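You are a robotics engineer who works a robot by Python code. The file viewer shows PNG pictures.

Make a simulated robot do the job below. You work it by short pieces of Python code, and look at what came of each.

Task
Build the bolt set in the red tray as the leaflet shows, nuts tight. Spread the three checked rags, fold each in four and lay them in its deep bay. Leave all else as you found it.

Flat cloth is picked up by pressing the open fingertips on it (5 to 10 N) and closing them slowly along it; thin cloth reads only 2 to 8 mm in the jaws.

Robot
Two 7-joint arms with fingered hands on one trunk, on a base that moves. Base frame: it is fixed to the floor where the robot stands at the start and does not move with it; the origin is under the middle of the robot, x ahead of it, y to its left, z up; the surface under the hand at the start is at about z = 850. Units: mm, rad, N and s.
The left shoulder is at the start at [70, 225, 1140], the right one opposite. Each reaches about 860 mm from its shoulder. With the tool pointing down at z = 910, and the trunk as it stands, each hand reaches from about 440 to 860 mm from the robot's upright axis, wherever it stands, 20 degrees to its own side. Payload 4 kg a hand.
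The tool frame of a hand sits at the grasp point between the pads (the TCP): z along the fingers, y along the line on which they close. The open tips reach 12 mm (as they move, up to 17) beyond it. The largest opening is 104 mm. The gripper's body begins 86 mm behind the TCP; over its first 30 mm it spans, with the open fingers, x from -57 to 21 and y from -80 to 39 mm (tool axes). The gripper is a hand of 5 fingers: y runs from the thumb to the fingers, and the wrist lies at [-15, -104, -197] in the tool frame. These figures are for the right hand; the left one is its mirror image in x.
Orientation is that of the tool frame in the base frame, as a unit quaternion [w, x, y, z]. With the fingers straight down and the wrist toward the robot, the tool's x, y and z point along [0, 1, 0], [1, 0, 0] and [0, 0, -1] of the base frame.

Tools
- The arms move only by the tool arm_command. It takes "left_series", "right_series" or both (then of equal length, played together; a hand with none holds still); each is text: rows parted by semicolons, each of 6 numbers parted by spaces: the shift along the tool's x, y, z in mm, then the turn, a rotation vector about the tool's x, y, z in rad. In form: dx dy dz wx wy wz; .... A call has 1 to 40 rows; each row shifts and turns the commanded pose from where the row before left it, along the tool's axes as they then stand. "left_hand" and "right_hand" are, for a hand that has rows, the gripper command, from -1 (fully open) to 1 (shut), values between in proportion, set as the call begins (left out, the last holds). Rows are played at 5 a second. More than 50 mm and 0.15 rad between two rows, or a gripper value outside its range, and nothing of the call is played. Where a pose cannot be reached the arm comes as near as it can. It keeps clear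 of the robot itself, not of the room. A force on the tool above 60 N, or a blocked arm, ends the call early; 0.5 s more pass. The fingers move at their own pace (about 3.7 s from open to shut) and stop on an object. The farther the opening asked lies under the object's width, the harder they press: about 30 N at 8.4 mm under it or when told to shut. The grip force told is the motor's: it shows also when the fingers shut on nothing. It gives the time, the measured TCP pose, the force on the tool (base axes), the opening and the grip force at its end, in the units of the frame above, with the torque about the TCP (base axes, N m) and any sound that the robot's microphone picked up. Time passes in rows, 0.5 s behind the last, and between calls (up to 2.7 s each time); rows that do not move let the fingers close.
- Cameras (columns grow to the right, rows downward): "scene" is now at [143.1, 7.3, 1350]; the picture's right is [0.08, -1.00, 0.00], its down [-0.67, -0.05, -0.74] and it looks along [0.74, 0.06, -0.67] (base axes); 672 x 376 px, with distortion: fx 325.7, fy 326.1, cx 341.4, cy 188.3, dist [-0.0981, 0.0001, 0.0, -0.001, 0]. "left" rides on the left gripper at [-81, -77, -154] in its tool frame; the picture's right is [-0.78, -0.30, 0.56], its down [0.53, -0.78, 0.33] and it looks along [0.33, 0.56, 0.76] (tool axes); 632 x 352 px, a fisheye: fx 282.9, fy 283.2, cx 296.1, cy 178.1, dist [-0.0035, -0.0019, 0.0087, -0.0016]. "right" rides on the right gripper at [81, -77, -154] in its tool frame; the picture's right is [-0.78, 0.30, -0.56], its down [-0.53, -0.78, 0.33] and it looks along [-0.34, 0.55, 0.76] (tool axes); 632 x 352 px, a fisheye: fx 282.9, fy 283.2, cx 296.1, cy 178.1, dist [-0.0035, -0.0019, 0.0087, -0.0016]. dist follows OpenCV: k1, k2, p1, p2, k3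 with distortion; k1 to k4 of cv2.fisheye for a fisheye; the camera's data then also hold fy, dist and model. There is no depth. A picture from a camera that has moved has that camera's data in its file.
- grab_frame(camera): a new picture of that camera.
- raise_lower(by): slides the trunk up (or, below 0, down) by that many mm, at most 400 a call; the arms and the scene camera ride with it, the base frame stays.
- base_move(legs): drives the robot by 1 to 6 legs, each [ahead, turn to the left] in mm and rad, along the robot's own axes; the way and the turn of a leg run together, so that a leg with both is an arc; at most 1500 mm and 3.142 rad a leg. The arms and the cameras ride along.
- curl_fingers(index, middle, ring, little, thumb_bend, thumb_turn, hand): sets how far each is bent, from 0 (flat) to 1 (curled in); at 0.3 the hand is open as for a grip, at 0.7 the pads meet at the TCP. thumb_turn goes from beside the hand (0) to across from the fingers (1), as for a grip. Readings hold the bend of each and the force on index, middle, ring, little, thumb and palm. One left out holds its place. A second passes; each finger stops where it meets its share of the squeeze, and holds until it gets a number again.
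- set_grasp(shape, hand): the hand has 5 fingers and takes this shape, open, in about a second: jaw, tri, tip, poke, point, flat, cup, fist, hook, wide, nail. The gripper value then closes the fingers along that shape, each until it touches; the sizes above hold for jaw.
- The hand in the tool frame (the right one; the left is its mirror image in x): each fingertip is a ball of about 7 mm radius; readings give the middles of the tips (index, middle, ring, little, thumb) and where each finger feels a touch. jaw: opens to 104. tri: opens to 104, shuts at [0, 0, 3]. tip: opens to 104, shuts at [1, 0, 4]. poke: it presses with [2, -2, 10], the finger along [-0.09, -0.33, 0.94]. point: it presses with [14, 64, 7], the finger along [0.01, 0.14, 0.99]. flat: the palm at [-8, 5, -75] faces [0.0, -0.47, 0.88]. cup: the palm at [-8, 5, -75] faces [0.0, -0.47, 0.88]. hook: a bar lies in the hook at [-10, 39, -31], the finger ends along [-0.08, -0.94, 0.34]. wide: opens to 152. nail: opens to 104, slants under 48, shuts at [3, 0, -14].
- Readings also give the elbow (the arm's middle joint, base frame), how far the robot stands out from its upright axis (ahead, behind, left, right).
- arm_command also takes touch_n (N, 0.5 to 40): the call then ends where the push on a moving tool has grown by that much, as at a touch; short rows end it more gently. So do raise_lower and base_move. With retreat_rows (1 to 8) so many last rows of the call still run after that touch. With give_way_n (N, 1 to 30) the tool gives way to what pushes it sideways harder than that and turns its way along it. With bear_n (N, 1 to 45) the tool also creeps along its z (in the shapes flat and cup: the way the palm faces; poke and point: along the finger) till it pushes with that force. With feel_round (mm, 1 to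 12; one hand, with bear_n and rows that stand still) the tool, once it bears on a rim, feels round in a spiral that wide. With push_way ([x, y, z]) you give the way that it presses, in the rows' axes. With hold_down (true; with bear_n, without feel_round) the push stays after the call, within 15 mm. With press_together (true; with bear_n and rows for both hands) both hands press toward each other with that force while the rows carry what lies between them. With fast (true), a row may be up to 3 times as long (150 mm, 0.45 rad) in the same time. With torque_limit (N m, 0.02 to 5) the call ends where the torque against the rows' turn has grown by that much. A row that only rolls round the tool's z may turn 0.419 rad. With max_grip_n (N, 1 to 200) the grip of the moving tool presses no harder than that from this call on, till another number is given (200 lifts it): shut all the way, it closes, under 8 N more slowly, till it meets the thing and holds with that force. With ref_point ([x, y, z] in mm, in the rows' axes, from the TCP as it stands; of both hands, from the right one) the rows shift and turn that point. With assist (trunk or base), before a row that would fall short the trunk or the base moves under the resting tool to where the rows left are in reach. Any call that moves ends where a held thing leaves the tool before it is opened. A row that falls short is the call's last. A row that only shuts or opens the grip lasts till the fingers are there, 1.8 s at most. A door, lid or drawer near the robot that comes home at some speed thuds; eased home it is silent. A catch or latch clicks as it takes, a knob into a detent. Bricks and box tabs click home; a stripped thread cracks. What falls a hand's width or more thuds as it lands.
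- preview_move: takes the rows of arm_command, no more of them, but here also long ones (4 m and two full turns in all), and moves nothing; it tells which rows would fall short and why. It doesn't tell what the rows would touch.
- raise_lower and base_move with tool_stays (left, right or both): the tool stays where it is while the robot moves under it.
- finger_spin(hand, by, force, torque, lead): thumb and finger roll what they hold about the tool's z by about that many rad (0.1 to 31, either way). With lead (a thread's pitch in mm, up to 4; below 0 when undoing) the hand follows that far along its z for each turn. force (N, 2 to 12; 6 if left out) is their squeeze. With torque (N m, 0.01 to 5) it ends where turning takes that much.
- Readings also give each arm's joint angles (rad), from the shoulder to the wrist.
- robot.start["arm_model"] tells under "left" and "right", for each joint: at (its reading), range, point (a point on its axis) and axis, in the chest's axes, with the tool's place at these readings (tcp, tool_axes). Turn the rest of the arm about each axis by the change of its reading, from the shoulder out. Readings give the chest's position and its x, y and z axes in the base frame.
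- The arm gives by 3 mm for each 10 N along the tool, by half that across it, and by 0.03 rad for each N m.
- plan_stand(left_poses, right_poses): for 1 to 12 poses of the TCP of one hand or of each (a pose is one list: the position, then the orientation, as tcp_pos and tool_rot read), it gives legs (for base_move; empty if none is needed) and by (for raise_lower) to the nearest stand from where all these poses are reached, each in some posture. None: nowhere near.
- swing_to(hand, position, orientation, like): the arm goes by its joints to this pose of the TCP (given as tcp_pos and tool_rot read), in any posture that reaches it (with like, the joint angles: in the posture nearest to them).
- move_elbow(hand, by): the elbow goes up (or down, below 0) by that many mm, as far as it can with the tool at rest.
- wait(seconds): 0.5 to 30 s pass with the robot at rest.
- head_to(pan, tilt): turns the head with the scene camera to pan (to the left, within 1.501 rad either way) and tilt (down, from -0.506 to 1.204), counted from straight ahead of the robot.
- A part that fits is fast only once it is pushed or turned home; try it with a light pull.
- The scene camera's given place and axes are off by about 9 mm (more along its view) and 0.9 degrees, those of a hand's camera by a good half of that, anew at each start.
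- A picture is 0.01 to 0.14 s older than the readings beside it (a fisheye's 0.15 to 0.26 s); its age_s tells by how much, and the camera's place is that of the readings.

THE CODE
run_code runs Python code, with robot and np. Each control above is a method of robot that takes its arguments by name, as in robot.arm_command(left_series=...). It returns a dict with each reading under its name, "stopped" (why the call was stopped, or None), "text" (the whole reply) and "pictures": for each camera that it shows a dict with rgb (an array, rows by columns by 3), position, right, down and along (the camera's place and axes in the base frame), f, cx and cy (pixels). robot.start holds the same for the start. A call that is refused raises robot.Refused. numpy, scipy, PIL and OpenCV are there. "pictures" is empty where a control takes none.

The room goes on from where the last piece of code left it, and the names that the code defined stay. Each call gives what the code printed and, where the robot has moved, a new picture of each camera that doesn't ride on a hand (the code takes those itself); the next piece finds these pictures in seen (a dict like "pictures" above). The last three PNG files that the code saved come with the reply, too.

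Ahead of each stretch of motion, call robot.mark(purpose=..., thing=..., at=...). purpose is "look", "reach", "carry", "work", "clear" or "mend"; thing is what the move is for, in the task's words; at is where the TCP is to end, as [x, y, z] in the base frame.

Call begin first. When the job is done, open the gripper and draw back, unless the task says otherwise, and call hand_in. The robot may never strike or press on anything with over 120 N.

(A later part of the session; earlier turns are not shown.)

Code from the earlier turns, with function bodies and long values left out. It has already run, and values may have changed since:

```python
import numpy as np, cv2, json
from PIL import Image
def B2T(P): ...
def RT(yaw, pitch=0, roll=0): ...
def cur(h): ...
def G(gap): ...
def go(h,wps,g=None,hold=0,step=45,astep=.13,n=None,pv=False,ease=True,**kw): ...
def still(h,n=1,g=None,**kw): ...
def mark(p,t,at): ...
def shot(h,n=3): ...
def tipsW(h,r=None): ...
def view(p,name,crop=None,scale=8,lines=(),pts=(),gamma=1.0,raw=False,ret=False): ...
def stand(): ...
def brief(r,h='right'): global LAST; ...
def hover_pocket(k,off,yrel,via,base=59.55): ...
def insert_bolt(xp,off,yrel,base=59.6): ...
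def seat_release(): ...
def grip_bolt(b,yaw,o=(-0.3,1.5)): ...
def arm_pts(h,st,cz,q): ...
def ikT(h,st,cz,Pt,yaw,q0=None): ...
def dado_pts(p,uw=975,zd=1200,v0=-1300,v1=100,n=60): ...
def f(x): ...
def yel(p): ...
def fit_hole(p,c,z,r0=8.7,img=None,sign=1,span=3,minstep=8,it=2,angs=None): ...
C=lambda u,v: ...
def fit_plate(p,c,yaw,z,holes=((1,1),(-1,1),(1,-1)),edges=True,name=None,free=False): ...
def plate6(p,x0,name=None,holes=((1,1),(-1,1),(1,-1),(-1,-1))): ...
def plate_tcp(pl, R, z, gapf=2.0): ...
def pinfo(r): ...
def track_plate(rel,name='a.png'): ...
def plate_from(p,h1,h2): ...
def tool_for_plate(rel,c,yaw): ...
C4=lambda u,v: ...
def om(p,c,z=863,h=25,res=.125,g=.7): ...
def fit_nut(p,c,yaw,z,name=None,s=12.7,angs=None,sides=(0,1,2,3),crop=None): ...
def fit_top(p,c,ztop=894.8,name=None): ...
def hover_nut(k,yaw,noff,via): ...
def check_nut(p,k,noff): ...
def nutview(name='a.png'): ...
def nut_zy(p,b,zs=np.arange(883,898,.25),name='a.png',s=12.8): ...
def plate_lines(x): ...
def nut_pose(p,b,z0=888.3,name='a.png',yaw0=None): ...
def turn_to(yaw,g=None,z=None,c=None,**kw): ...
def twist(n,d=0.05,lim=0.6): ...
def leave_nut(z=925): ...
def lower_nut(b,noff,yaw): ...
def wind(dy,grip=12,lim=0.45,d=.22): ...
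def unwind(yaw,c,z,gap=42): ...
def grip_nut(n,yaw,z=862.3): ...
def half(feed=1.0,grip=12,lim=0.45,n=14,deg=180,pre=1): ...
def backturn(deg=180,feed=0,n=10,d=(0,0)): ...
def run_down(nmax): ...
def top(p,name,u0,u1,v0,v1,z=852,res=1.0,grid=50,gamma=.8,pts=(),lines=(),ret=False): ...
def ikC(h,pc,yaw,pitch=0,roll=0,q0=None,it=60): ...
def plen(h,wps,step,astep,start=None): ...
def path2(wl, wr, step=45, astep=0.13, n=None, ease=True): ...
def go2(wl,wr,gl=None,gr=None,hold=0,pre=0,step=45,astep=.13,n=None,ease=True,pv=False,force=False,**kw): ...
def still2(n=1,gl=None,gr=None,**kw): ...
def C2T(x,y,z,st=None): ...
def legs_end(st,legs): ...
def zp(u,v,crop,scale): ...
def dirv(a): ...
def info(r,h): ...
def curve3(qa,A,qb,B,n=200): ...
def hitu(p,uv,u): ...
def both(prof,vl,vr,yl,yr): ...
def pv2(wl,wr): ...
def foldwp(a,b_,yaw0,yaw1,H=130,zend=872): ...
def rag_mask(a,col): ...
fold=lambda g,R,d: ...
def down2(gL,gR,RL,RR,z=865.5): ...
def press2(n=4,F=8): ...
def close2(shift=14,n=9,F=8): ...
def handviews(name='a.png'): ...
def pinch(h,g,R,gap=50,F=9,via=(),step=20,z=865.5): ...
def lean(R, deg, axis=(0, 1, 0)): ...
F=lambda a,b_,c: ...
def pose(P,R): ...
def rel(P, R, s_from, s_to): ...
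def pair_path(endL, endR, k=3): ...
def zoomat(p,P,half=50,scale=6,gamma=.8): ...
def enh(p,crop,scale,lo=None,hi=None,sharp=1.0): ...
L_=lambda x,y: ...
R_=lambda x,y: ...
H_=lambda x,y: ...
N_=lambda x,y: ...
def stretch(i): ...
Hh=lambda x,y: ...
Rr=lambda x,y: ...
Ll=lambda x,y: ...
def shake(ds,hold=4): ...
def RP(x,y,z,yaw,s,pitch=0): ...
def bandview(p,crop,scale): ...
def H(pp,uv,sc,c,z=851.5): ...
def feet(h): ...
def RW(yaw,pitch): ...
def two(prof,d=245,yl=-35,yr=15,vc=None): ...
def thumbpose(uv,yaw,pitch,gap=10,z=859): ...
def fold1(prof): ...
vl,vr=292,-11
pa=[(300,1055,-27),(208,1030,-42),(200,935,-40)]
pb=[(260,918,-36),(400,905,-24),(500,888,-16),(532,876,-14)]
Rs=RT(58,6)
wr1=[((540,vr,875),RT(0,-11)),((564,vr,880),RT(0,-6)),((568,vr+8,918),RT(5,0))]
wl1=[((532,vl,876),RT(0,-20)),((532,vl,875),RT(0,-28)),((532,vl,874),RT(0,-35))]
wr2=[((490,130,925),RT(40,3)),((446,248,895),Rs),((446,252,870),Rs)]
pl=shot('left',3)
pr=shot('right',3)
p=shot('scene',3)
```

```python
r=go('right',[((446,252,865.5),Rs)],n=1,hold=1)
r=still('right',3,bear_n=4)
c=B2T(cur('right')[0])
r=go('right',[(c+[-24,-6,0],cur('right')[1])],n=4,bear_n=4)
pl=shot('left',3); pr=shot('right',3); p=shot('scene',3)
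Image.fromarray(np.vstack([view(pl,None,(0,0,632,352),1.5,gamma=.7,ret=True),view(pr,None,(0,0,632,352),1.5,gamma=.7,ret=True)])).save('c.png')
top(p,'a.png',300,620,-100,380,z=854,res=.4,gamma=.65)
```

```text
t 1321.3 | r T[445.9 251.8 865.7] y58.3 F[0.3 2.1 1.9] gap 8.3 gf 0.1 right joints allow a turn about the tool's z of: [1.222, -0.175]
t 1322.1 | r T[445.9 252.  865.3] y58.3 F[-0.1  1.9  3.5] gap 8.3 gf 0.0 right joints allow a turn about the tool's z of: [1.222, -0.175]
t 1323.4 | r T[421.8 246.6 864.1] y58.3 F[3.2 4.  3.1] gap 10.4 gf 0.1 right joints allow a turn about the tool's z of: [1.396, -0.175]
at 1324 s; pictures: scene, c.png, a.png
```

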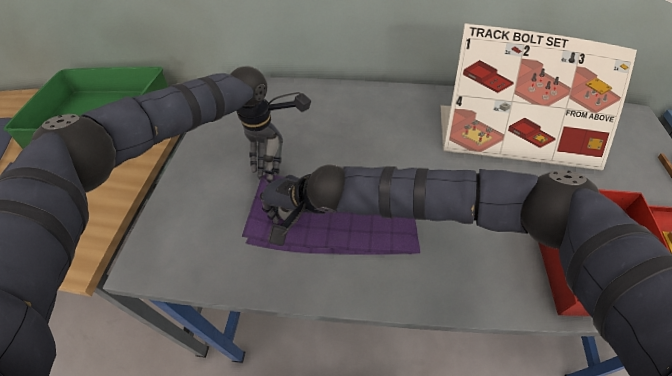

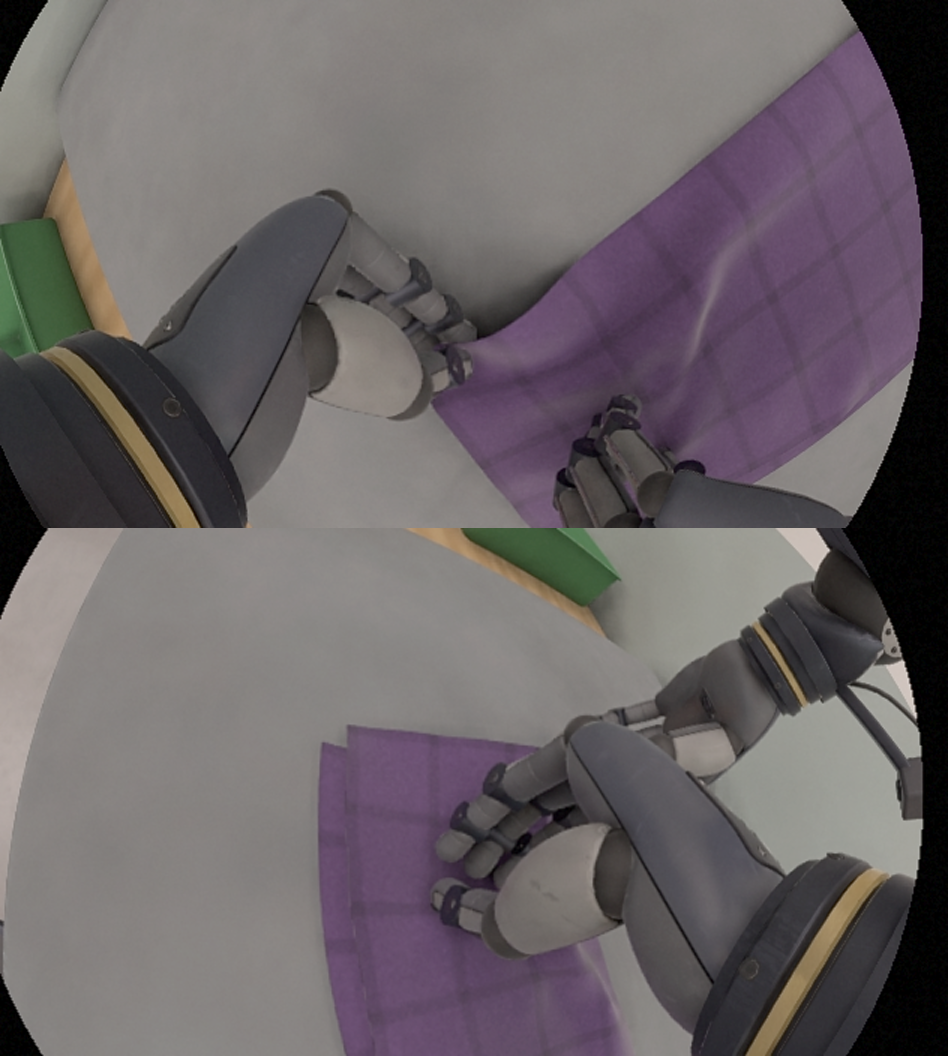

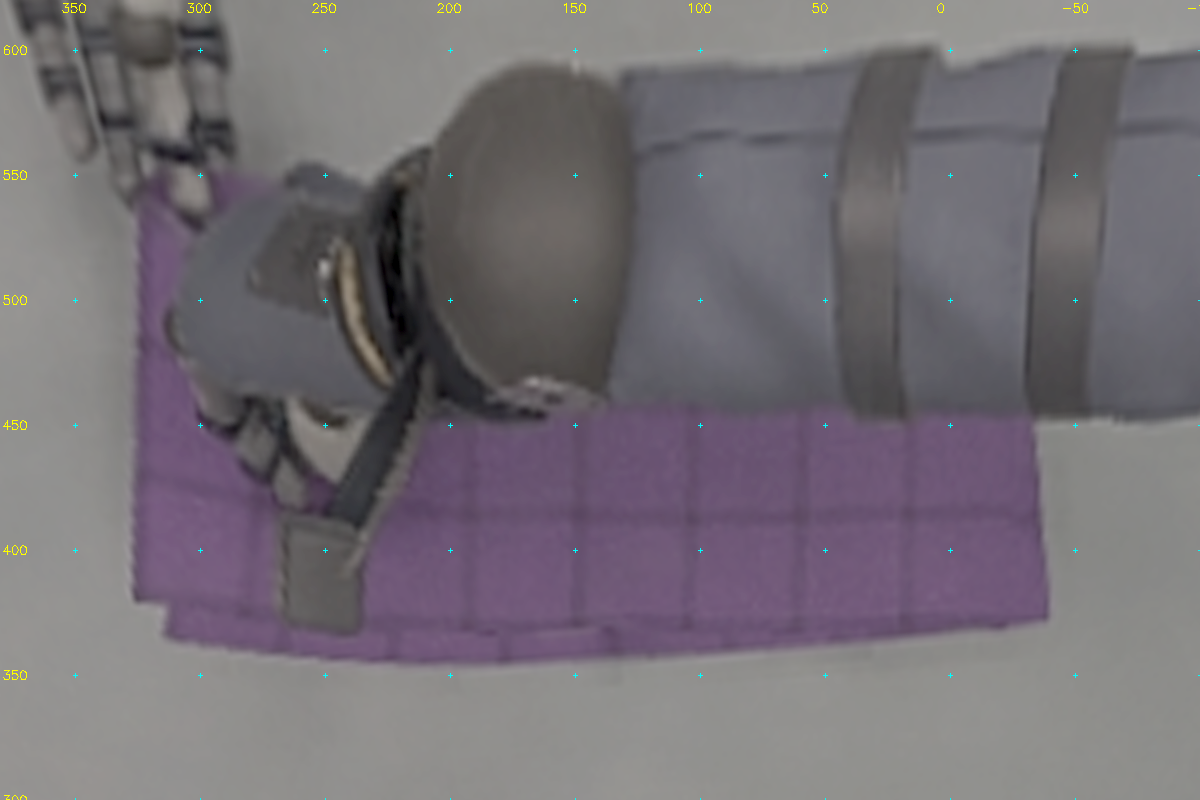

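```python
mark('clear','purple checked rag',(568,vl,918))
r=go('left',[((538,vl,874),RT(0,-30)),((562,vl,880),RT(0,-18)),((568,vl-6,920),RT(-5,-5))],g=G(36),step=11)
c=B2T(cur('right')[0])
RL=RT(-90,1); RR=RT(88,1)
wl=[((555,250,930),RT(-35,0)),((520,145,905),RL)]
wr=[(c+[0,-3,28],RT(60,4)),((408,143,905),RR)]
mark('reach','purple checked rag',(408,143,905))
print(go2(wl,wr,pv=True))
r=go2(wl,wr,gl=G(50),gr=G(50),step=30)
pl=shot('left',4); pr=shot('right',4); p=shot('scene',4)
a=top(pl,None,330,600,130,360,z=854,res=.36,grid=20,gamma=.6,ret=True,pts=feet('left')+feet('right')); b=top(pr,None,330,600,-70,160,z=854,res=.36,grid=20,gamma=.6,ret=True,pts=feet('left')+feet('right'))
Image.fromarray(np.hstack([a,b])).save('b.png')
top(p,'a.png',300,620,-100,380,z=854,res=.4,gamma=.65,pts=feet('left')+feet('right'))
```

```text
t 1326.2 | l T[567.4 286.7 919.4] y-5.0 F[0.4 1.5 0.4] gap 37.6 gf 0.2 left joints allow a turn about the tool's z of: [1.571, -1.92]
True
t 1329.3 | l T[519.5 145.  904.4] y-90.3 F[-2.2  0.5  0.3] gap 49.0 gf 0.0 | r T[409.2 142.1 902.1] y87.8 F[0.4 2.7 1.9] gap 50.0 gf 0.0 left joints allow a turn about the tool's z of: [0.873, -0.524] right joints allow a turn about the tool's z of: [3.316, -1.571]
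at 1329 s; pictures: scene, b.png, a.png
```

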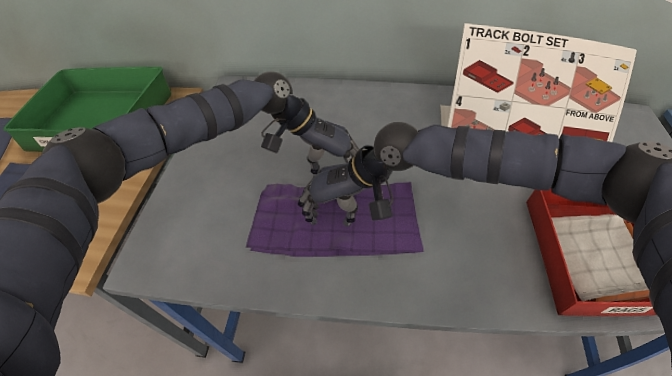

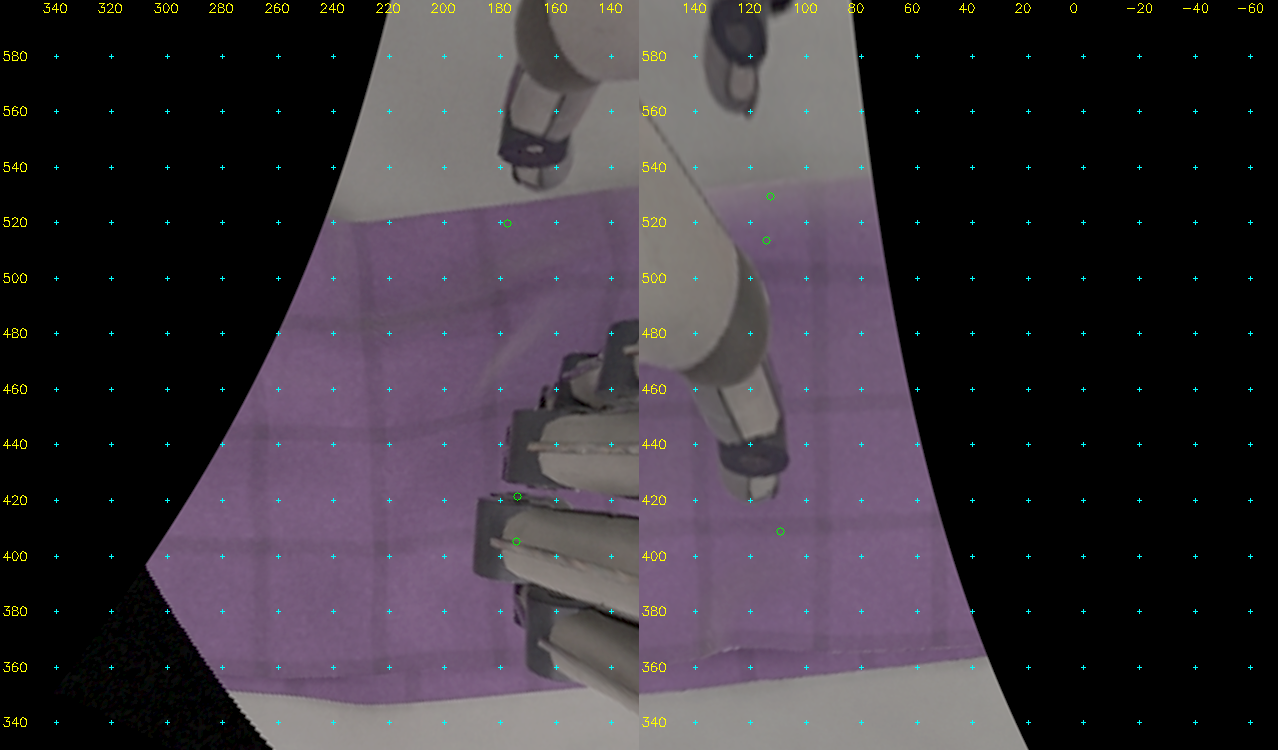

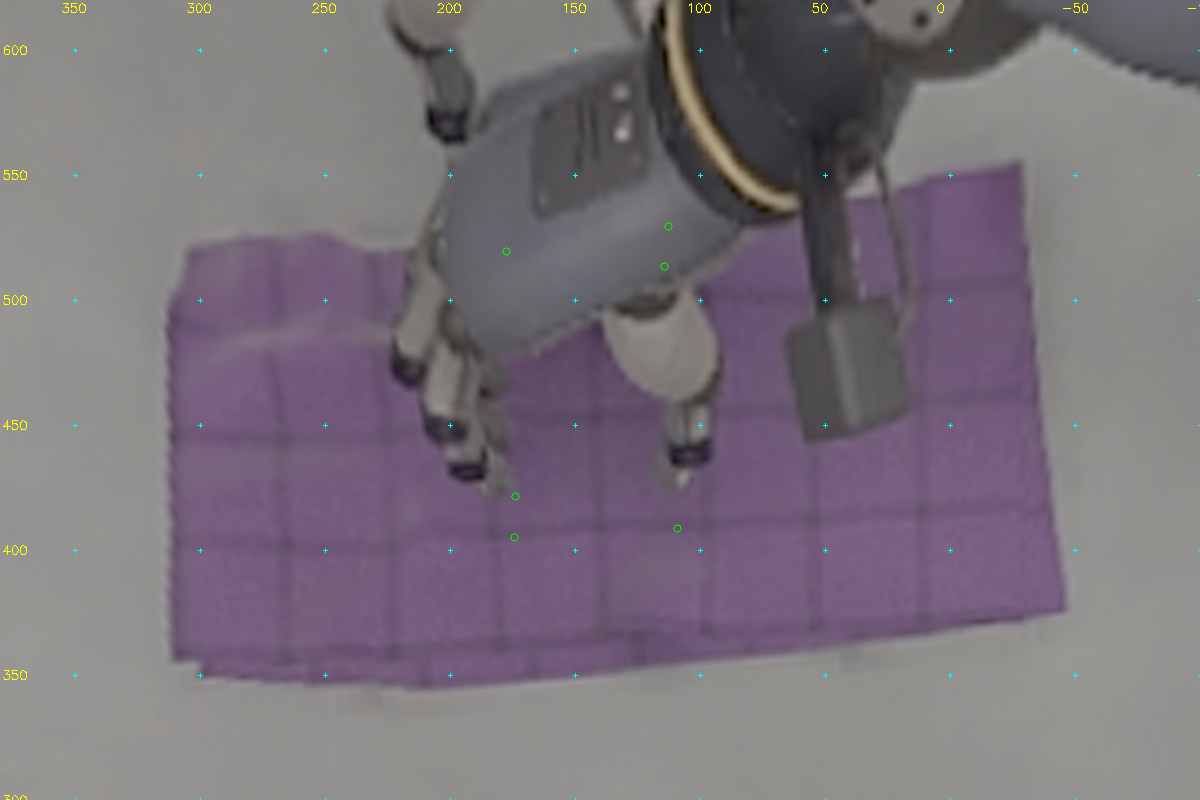

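```python
gL=(498,138.5); gR=(391,133); RL=RT(-87,1); RR=RT(91,1)
print(go2([((gL[0],gL[1],890),RL),((gL[0],gL[1],858),RL)],[((gR[0],gR[1],890),RR),((gR[0],gR[1],858),RR)],pv=True))
mark('work','purple checked rag',(gR[0],gR[1],864))
r=go2([((gL[0],gL[1],888),RL),((gL[0],gL[1],868),RL)],[((gR[0],gR[1],888),RR),((gR[0],gR[1],868),RR)],step=16)
r=press2(5,9)
for h in ('left','right'): print(h,np.round([B2T(x) for x in tipsW(h)],1).tolist())
pl=shot('left',3); pr=shot('right',3); p=shot('scene',3)
Image.fromarray(np.hstack([enh(pl,(250,130,420,310),4),enh(pr,(172,130,342,310),4)])).save('b.png')
top(p,'a.png',300,620,-100,380,z=854,res=.4,gamma=.65,pts=feet('left')+feet('right'))
```

```text
True
t 1330.5 | l T[498.7 138.7 868. ] y-87.1 F[-1.   0.6  1. ] gap 49.0 gf 0.0 | r T[390.8 133.3 867.8] y91.3 F[0.4 1.9 1.7] gap 50.0 gf 0.1 left joints allow a turn about the tool's z of: [1.047, -0.349] right joints allow a turn about the tool's z of: [0.175, -1.571]
t 1332.0 | l T[498.8 137.5 863.2] y-86.9 F[-2.4  0.8 10.6] gap 50.7 gf 0.1 | r T[390.5 133.5 863.6] y91.1 F[1.5 1.2 6.5] gap 50.7 gf 0.0 left joints allow a turn about the tool's z of: [1.047, -0.349] right joints allow a turn about the tool's z of: [0.175, -1.571]
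left [[494.8, 104.9, 859.3], [510.7, 106.2, 859.9], [528.3, 106.7, 863.8], [544.1, 106.3, 876.1], [495.9, 171.3, 859.7]]
right [[384.6, 165.4, 860.0], [401.0, 166.0, 859.7], [417.5, 167.1, 864.0], [432.3, 168.7, 876.2], [390.7, 99.6, 861.1]]
at 1332 s; pictures: scene, b.png, a.png
```

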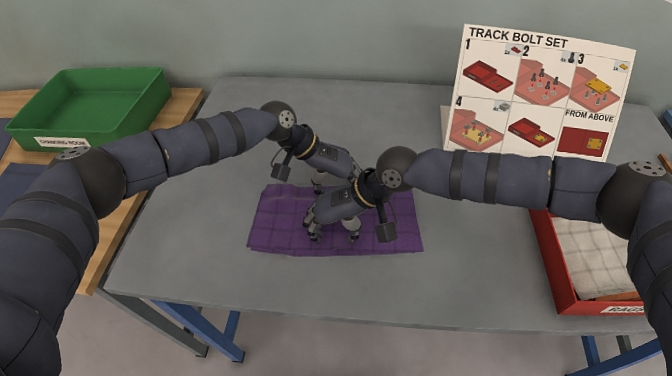

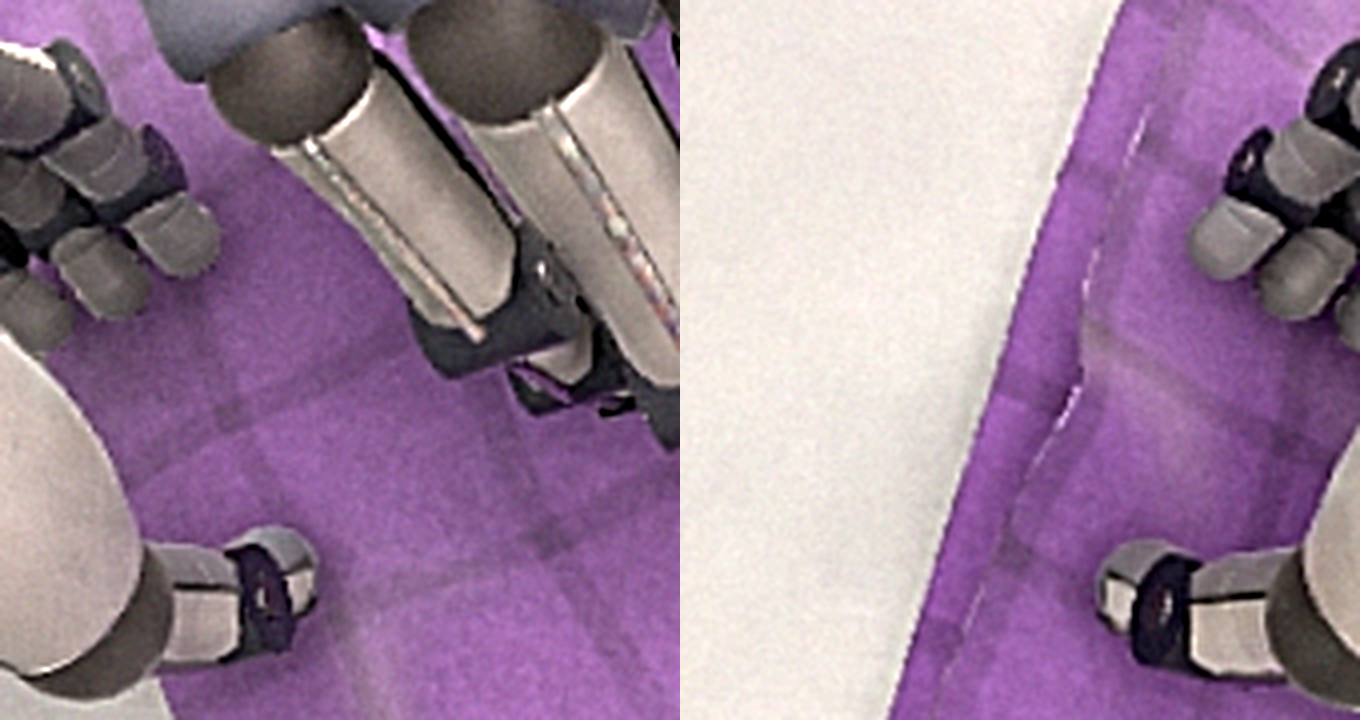

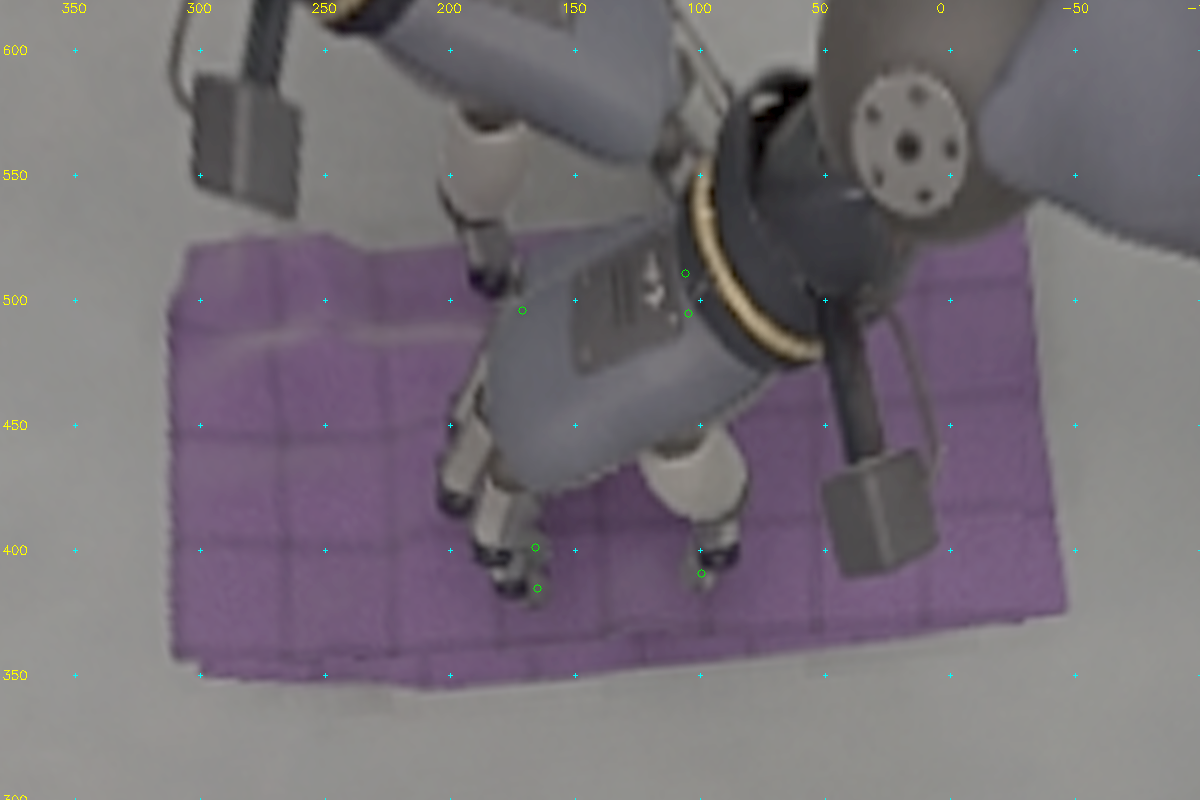

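```python
r=press2(2,9)
r=still2(8,gl=1,gr=1,bear_n=9,max_grip_n=7)
pl=shot('left',3); pr=shot('right',3); p=shot('scene',3)
Image.fromarray(np.hstack([enh(pl,(250,130,420,310),4),enh(pr,(172,130,342,310),4)])).save('b.png')
top(p,'a.png',300,620,-100,380,z=854,res=.4,gamma=.65)
```

```text
t 1332.9 | l T[498.1 138.2 862.8] y-87.1 F[-1.8  1.2  6.9] gap 50.8 gf 0.1 | r T[390.9 133.6 864. ] y91.1 F[1.8 0.1 9.1] gap 50.7 gf 0.1 left joints allow a turn about the tool's z of: [1.047, -0.349] right joints allow a turn about the tool's z of: [0.175, -1.571]
t 1337.1 | l T[497.4 137.5 863. ] y-87.1 F[-2.9  0.2  8.8] gap 2.4 gf 6.4 | r T[390.4 133.9 864.2] y91.1 F[1.3 1.5 8.9] gap 2.2 gf 7.0 left joints allow a turn about the tool's z of: [1.047, -0.349] right joints allow a turn about the tool's z of: [0.175, -1.571]
at 1337 s; pictures: scene, b.png, a.png
```

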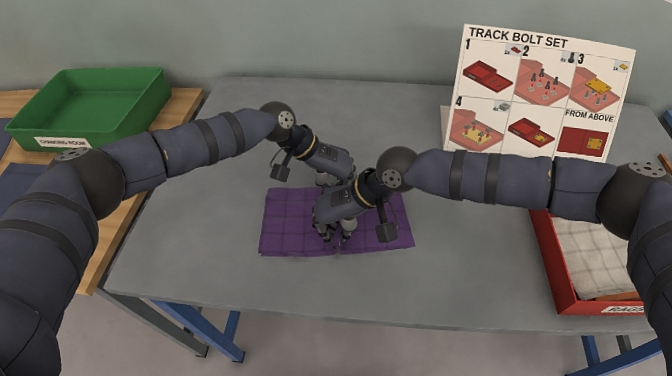

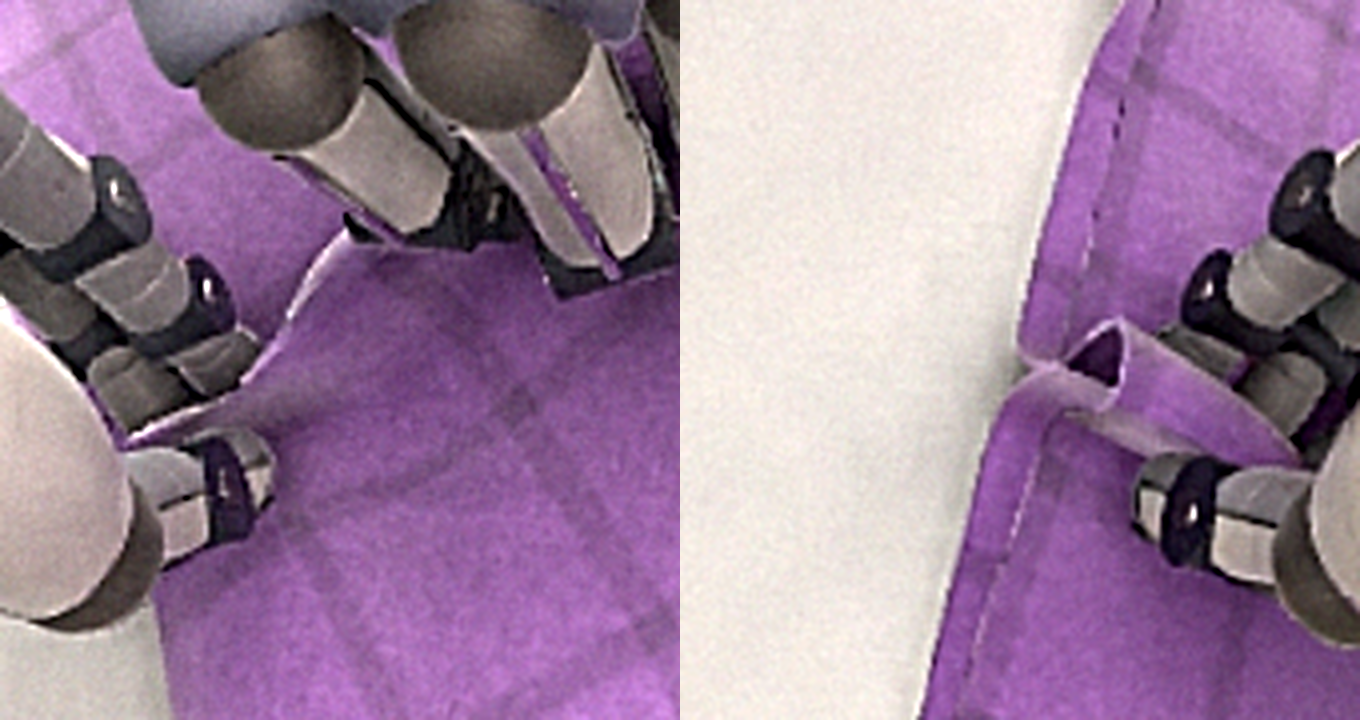

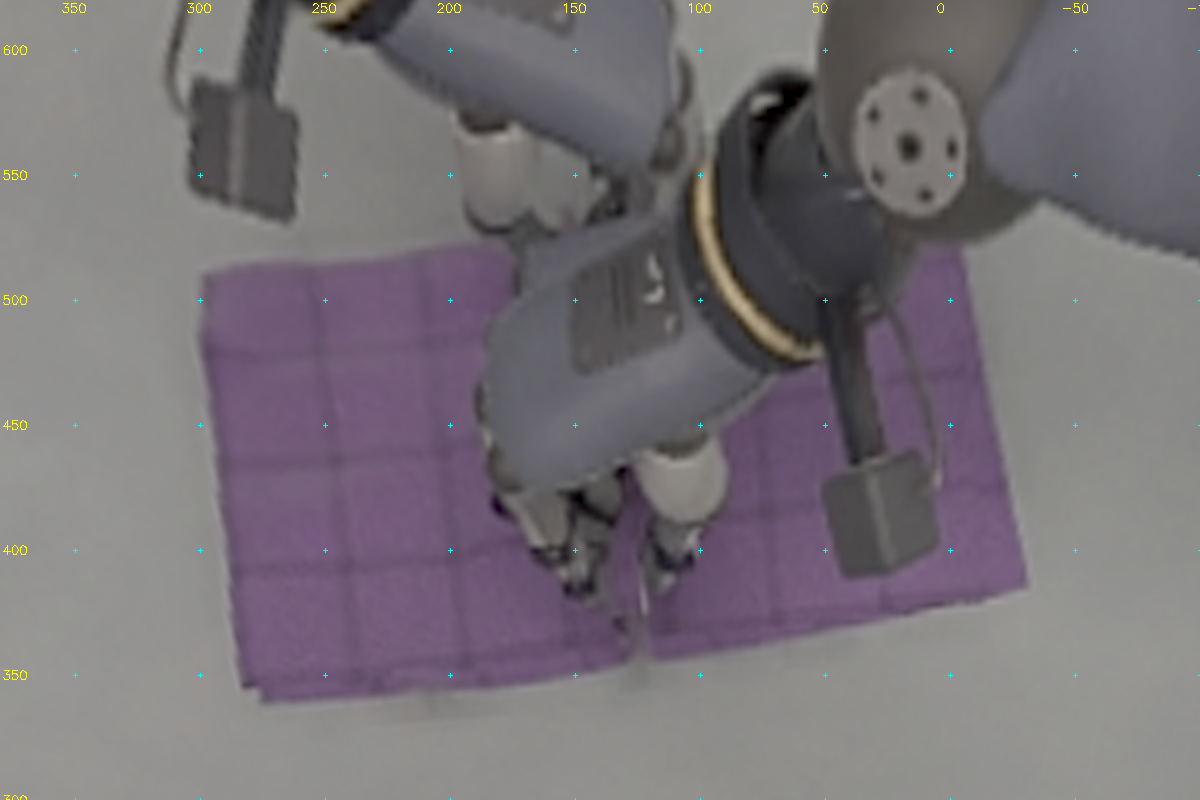

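```python
mark('work','purple checked rag',(391,134,1115))
r=go2([((498,138,1115),RT(-87))],[((391,134,1115),RT(89))],gl=1,gr=1,pre=2,hold=1,max_grip_n=20,step=35)
pl=shot('left',3); pr=shot('right',3); p=shot('scene',3)
Image.fromarray(enh(p,(270,110,380,250),7)).save('a.png')
Image.fromarray(enh(pl,(270,140,500,330),4.5)).save('b.png')
Image.fromarray(enh(pr,(180,190,430,350),4.5)).save('c.png')
```

```text
t 1339.9 | l T[ 499.5  137.6 1109.9] y-86.7 F[-2.8  0.3  1.4] gap 0.0 gf 20.3 | r T[ 392.9  132.6 1109.8] y89.2 F[ 2.   4.7 -1. ] gap 0.0 gf 20.2 left joints allow a turn about the tool's z of: [1.222, -1.571] right joints allow a turn about the tool's z of: [3.316, -1.396]
at 1340 s; pictures: scene, a.png, b.png, c.png
```

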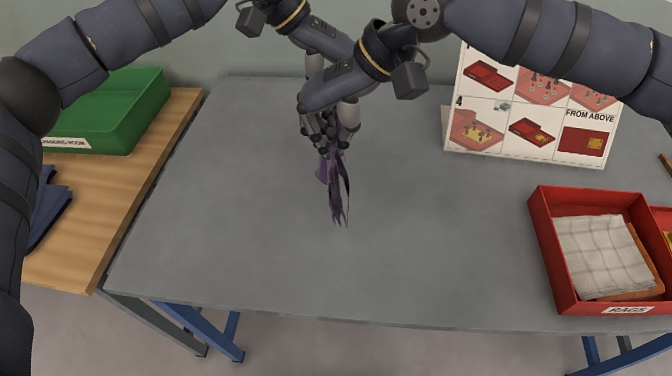

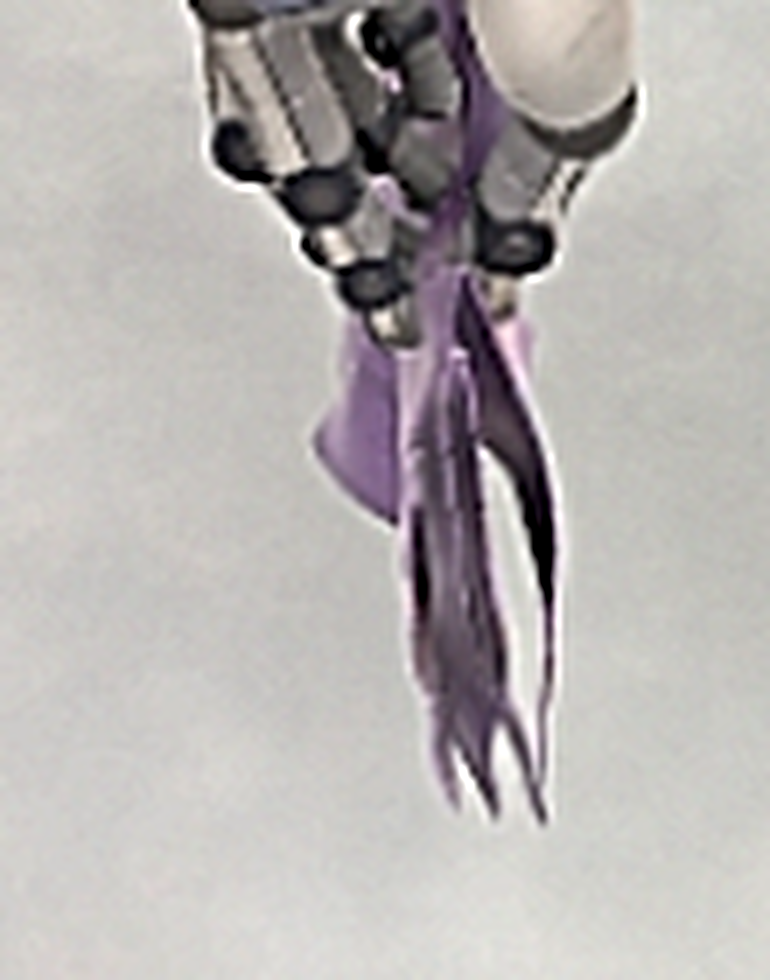

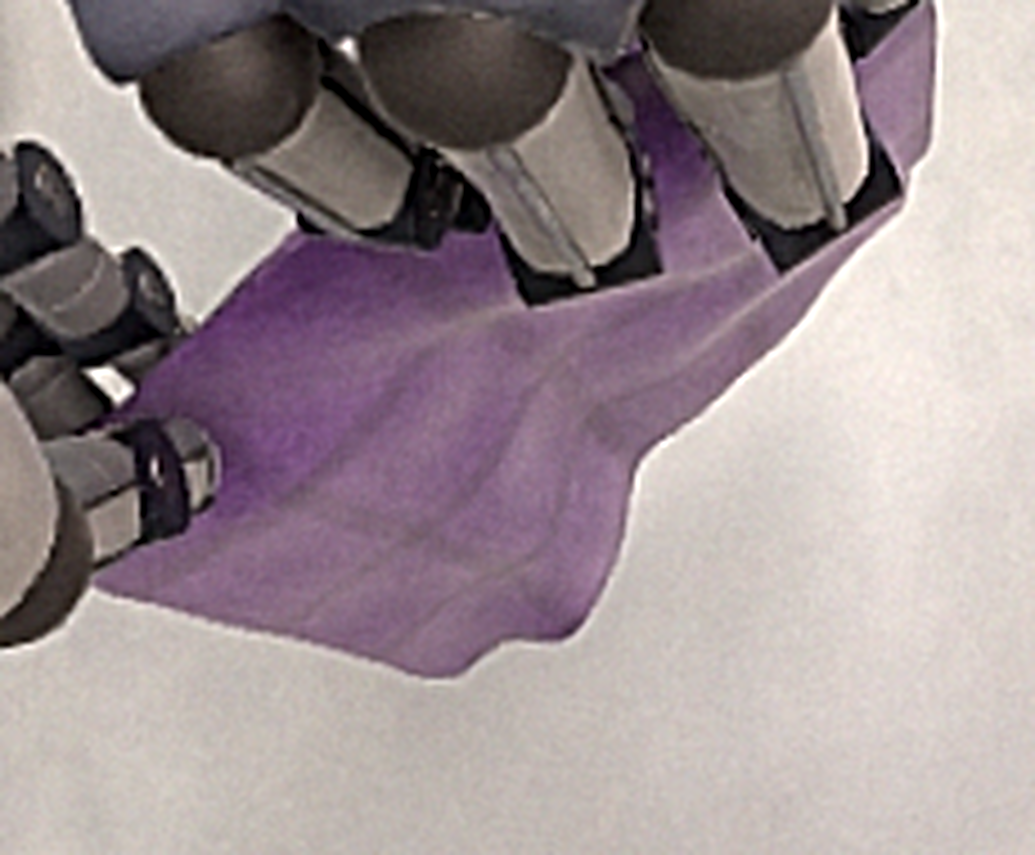

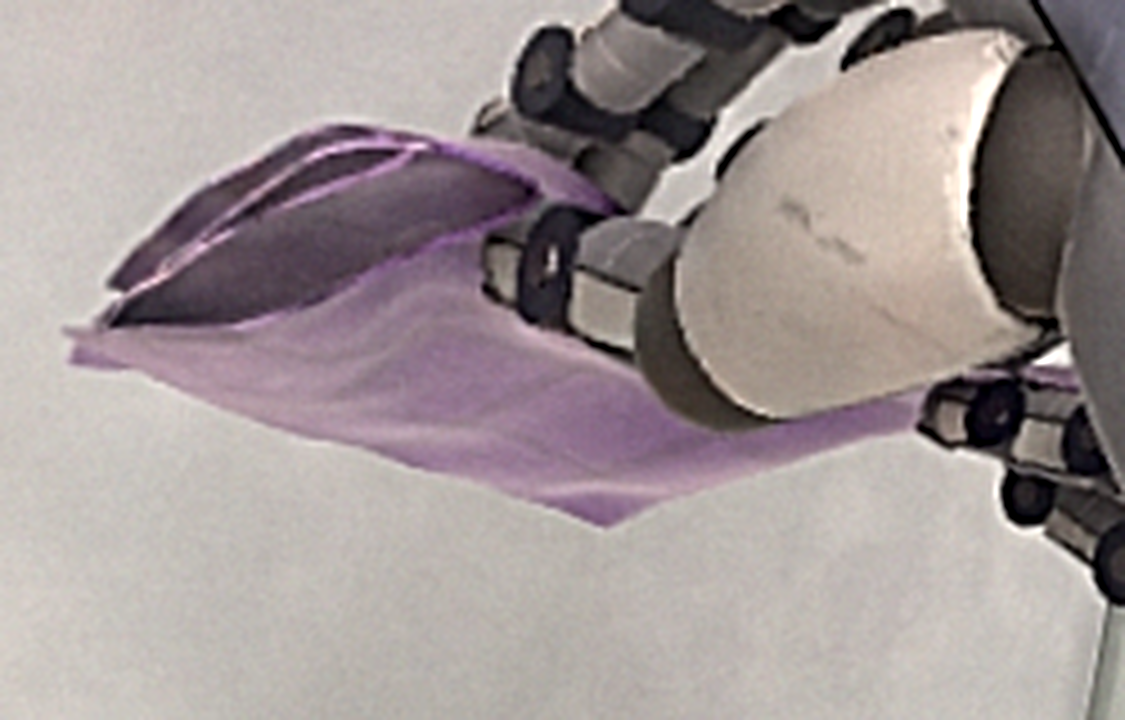

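```python
st=np.array(stand()); legs=[[32,-0.60],[130,-0.155]]
s_=legs_end(st,legs); print(st,s_,np.degrees(s_[2]))
wl,wr=pair_path(rel((440,-190,1100),RT(-86),st,s_),rel((333,-190,1100),RT(82),st,s_))
assert go2(wl,wr,step=30,astep=.11,pv=True)
mark('carry','purple checked rag',(386,-190,1100))
r=go2(wl,wr,step=30,astep=.11)
r=brief(robot.base_move(legs=legs),'both')
print(stand(),np.degrees(stand()[2]))
p=shot('scene',3); pl=shot('left',2); pr=shot('right',2)
top(p,'b.png',230,620,-600,-100,z=875,res=.5)
Image.fromarray(np.vstack([view(pl,None,(0,0,632,352),1.5,gamma=.7,ret=True),view(pr,None,(0,0,632,352),1.5,gamma=.7,ret=True)])).save('c.png')
```

```text
[-73.04  70.36  -0.  ] [ 58.25 -20.39  -0.76] -43.26936631153063
t 1342.4 | l T[ 320.5  208.6 1101. ] y-43.0 F[ 0.2 -3.   0.5] gap 0.0 gf 20.0 | r T[ 241.9  136.6 1100.3] y125.2 F[1.8 5.8 1.1] gap 0.0 gf 19.9 left joints allow a turn about the tool's z of: [3.316, -0.349] right joints allow a turn about the tool's z of: [3.142, -1.571]
t 1345.9 | l T[ 441.4 -189.8 1100.8] y-86.1 F[-2.9 -0.7  0.6] gap 0.0 gf 20.2 | r T[ 334.9 -187.8 1100.5] y82.2 F[ 4.9  2.8 -0.2] gap 0.0 gf 20.0
(np.float64(59.225439632610765), np.float64(-20.253081255057918), np.float64(-0.7520293692707911)) -43.088108929101615
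at 1346 s; pictures: scene, b.png, c.png
```

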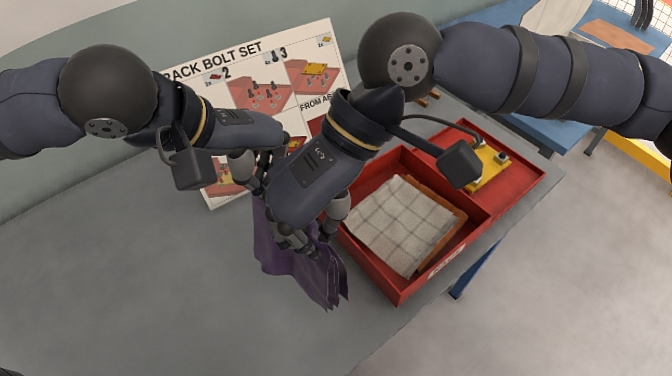

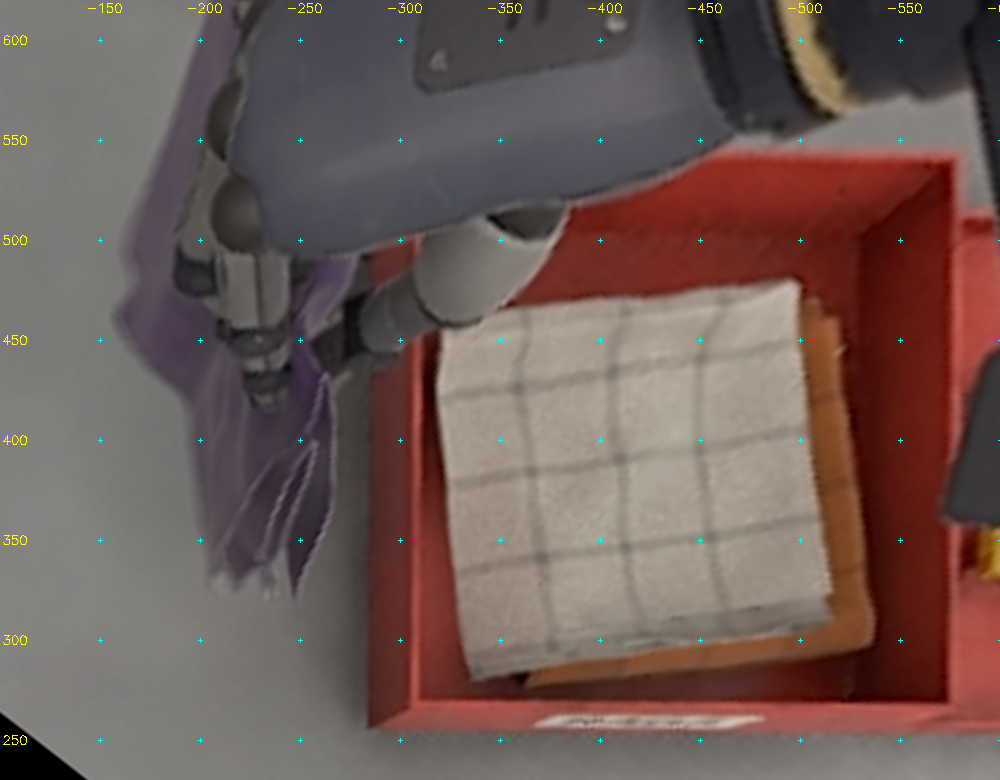

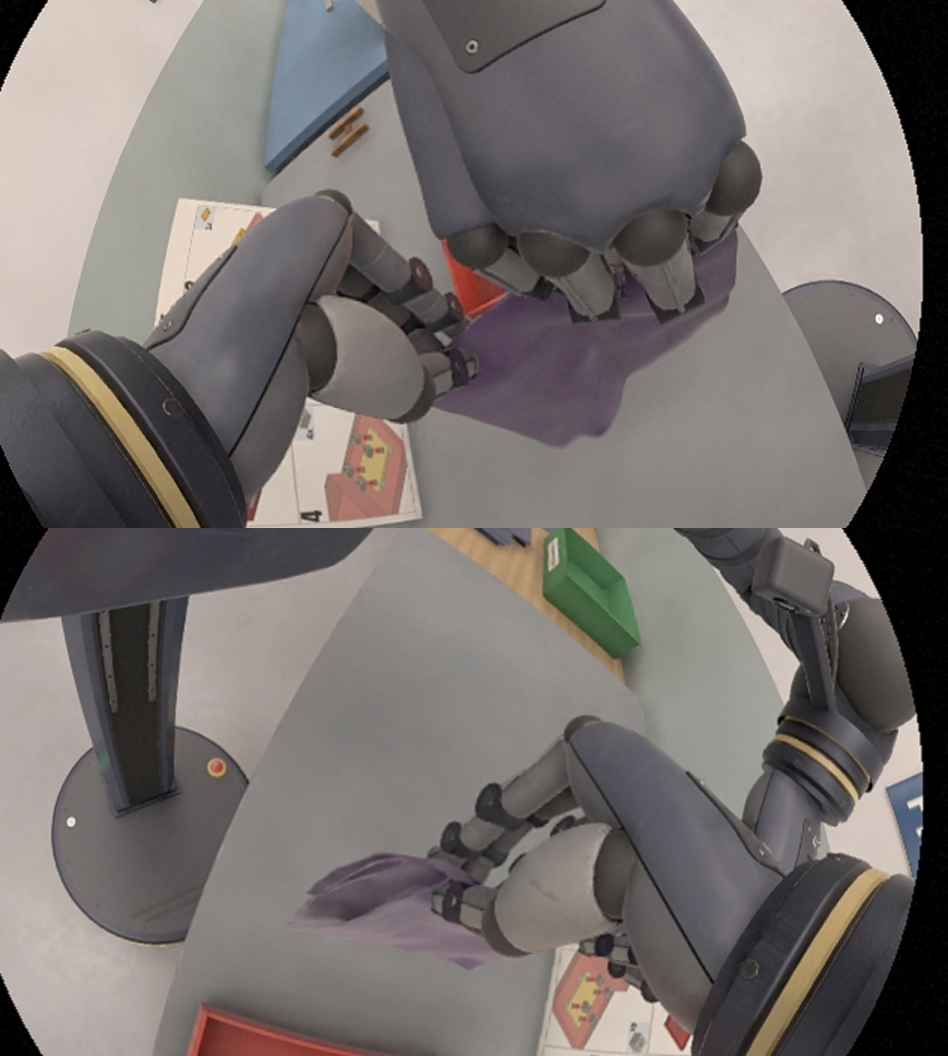

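```python
UL,UR=440,333
prof=[(-235,1045),(-330,1022),(-400,975),(-445,930),(-478,909)]
wl=[((UL,v,z),RT(-86)) for v,z in prof]; wr=[((UR,v,z),RT(82)) for v,z in prof]
assert go2(wl,wr,step=22,pv=True)
mark('carry','purple checked rag',(386,-478,909))
r=go2(wl[:3],wr[:3],step=22)
p=shot('scene',3)
view(p,'a.png',(280,100,540,320),4,gamma=.7)
pl=shot('left',2); pr=shot('right',2)
Image.fromarray(np.vstack([view(pl,None,(0,0,632,352),1.5,gamma=.7,ret=True),view(pr,None,(0,0,632,352),1.5,gamma=.7,ret=True)])).save('c.png')
```

```text
t 1351.9 | l T[ 439.9 -401.2  974.4] y-86.1 F[-2.   0.1  0.9] gap 0.0 gf 20.1 | r T[ 333.2 -400.5  974.4] y82.2 F[3.3 3.2 0. ] gap 0.0 gf 19.8 left joints allow a turn about the tool's z of: [2.967, -1.571] right joints allow a turn about the tool's z of: [3.491, -1.571]
at 1352 s; pictures: scene, a.png, c.png
```

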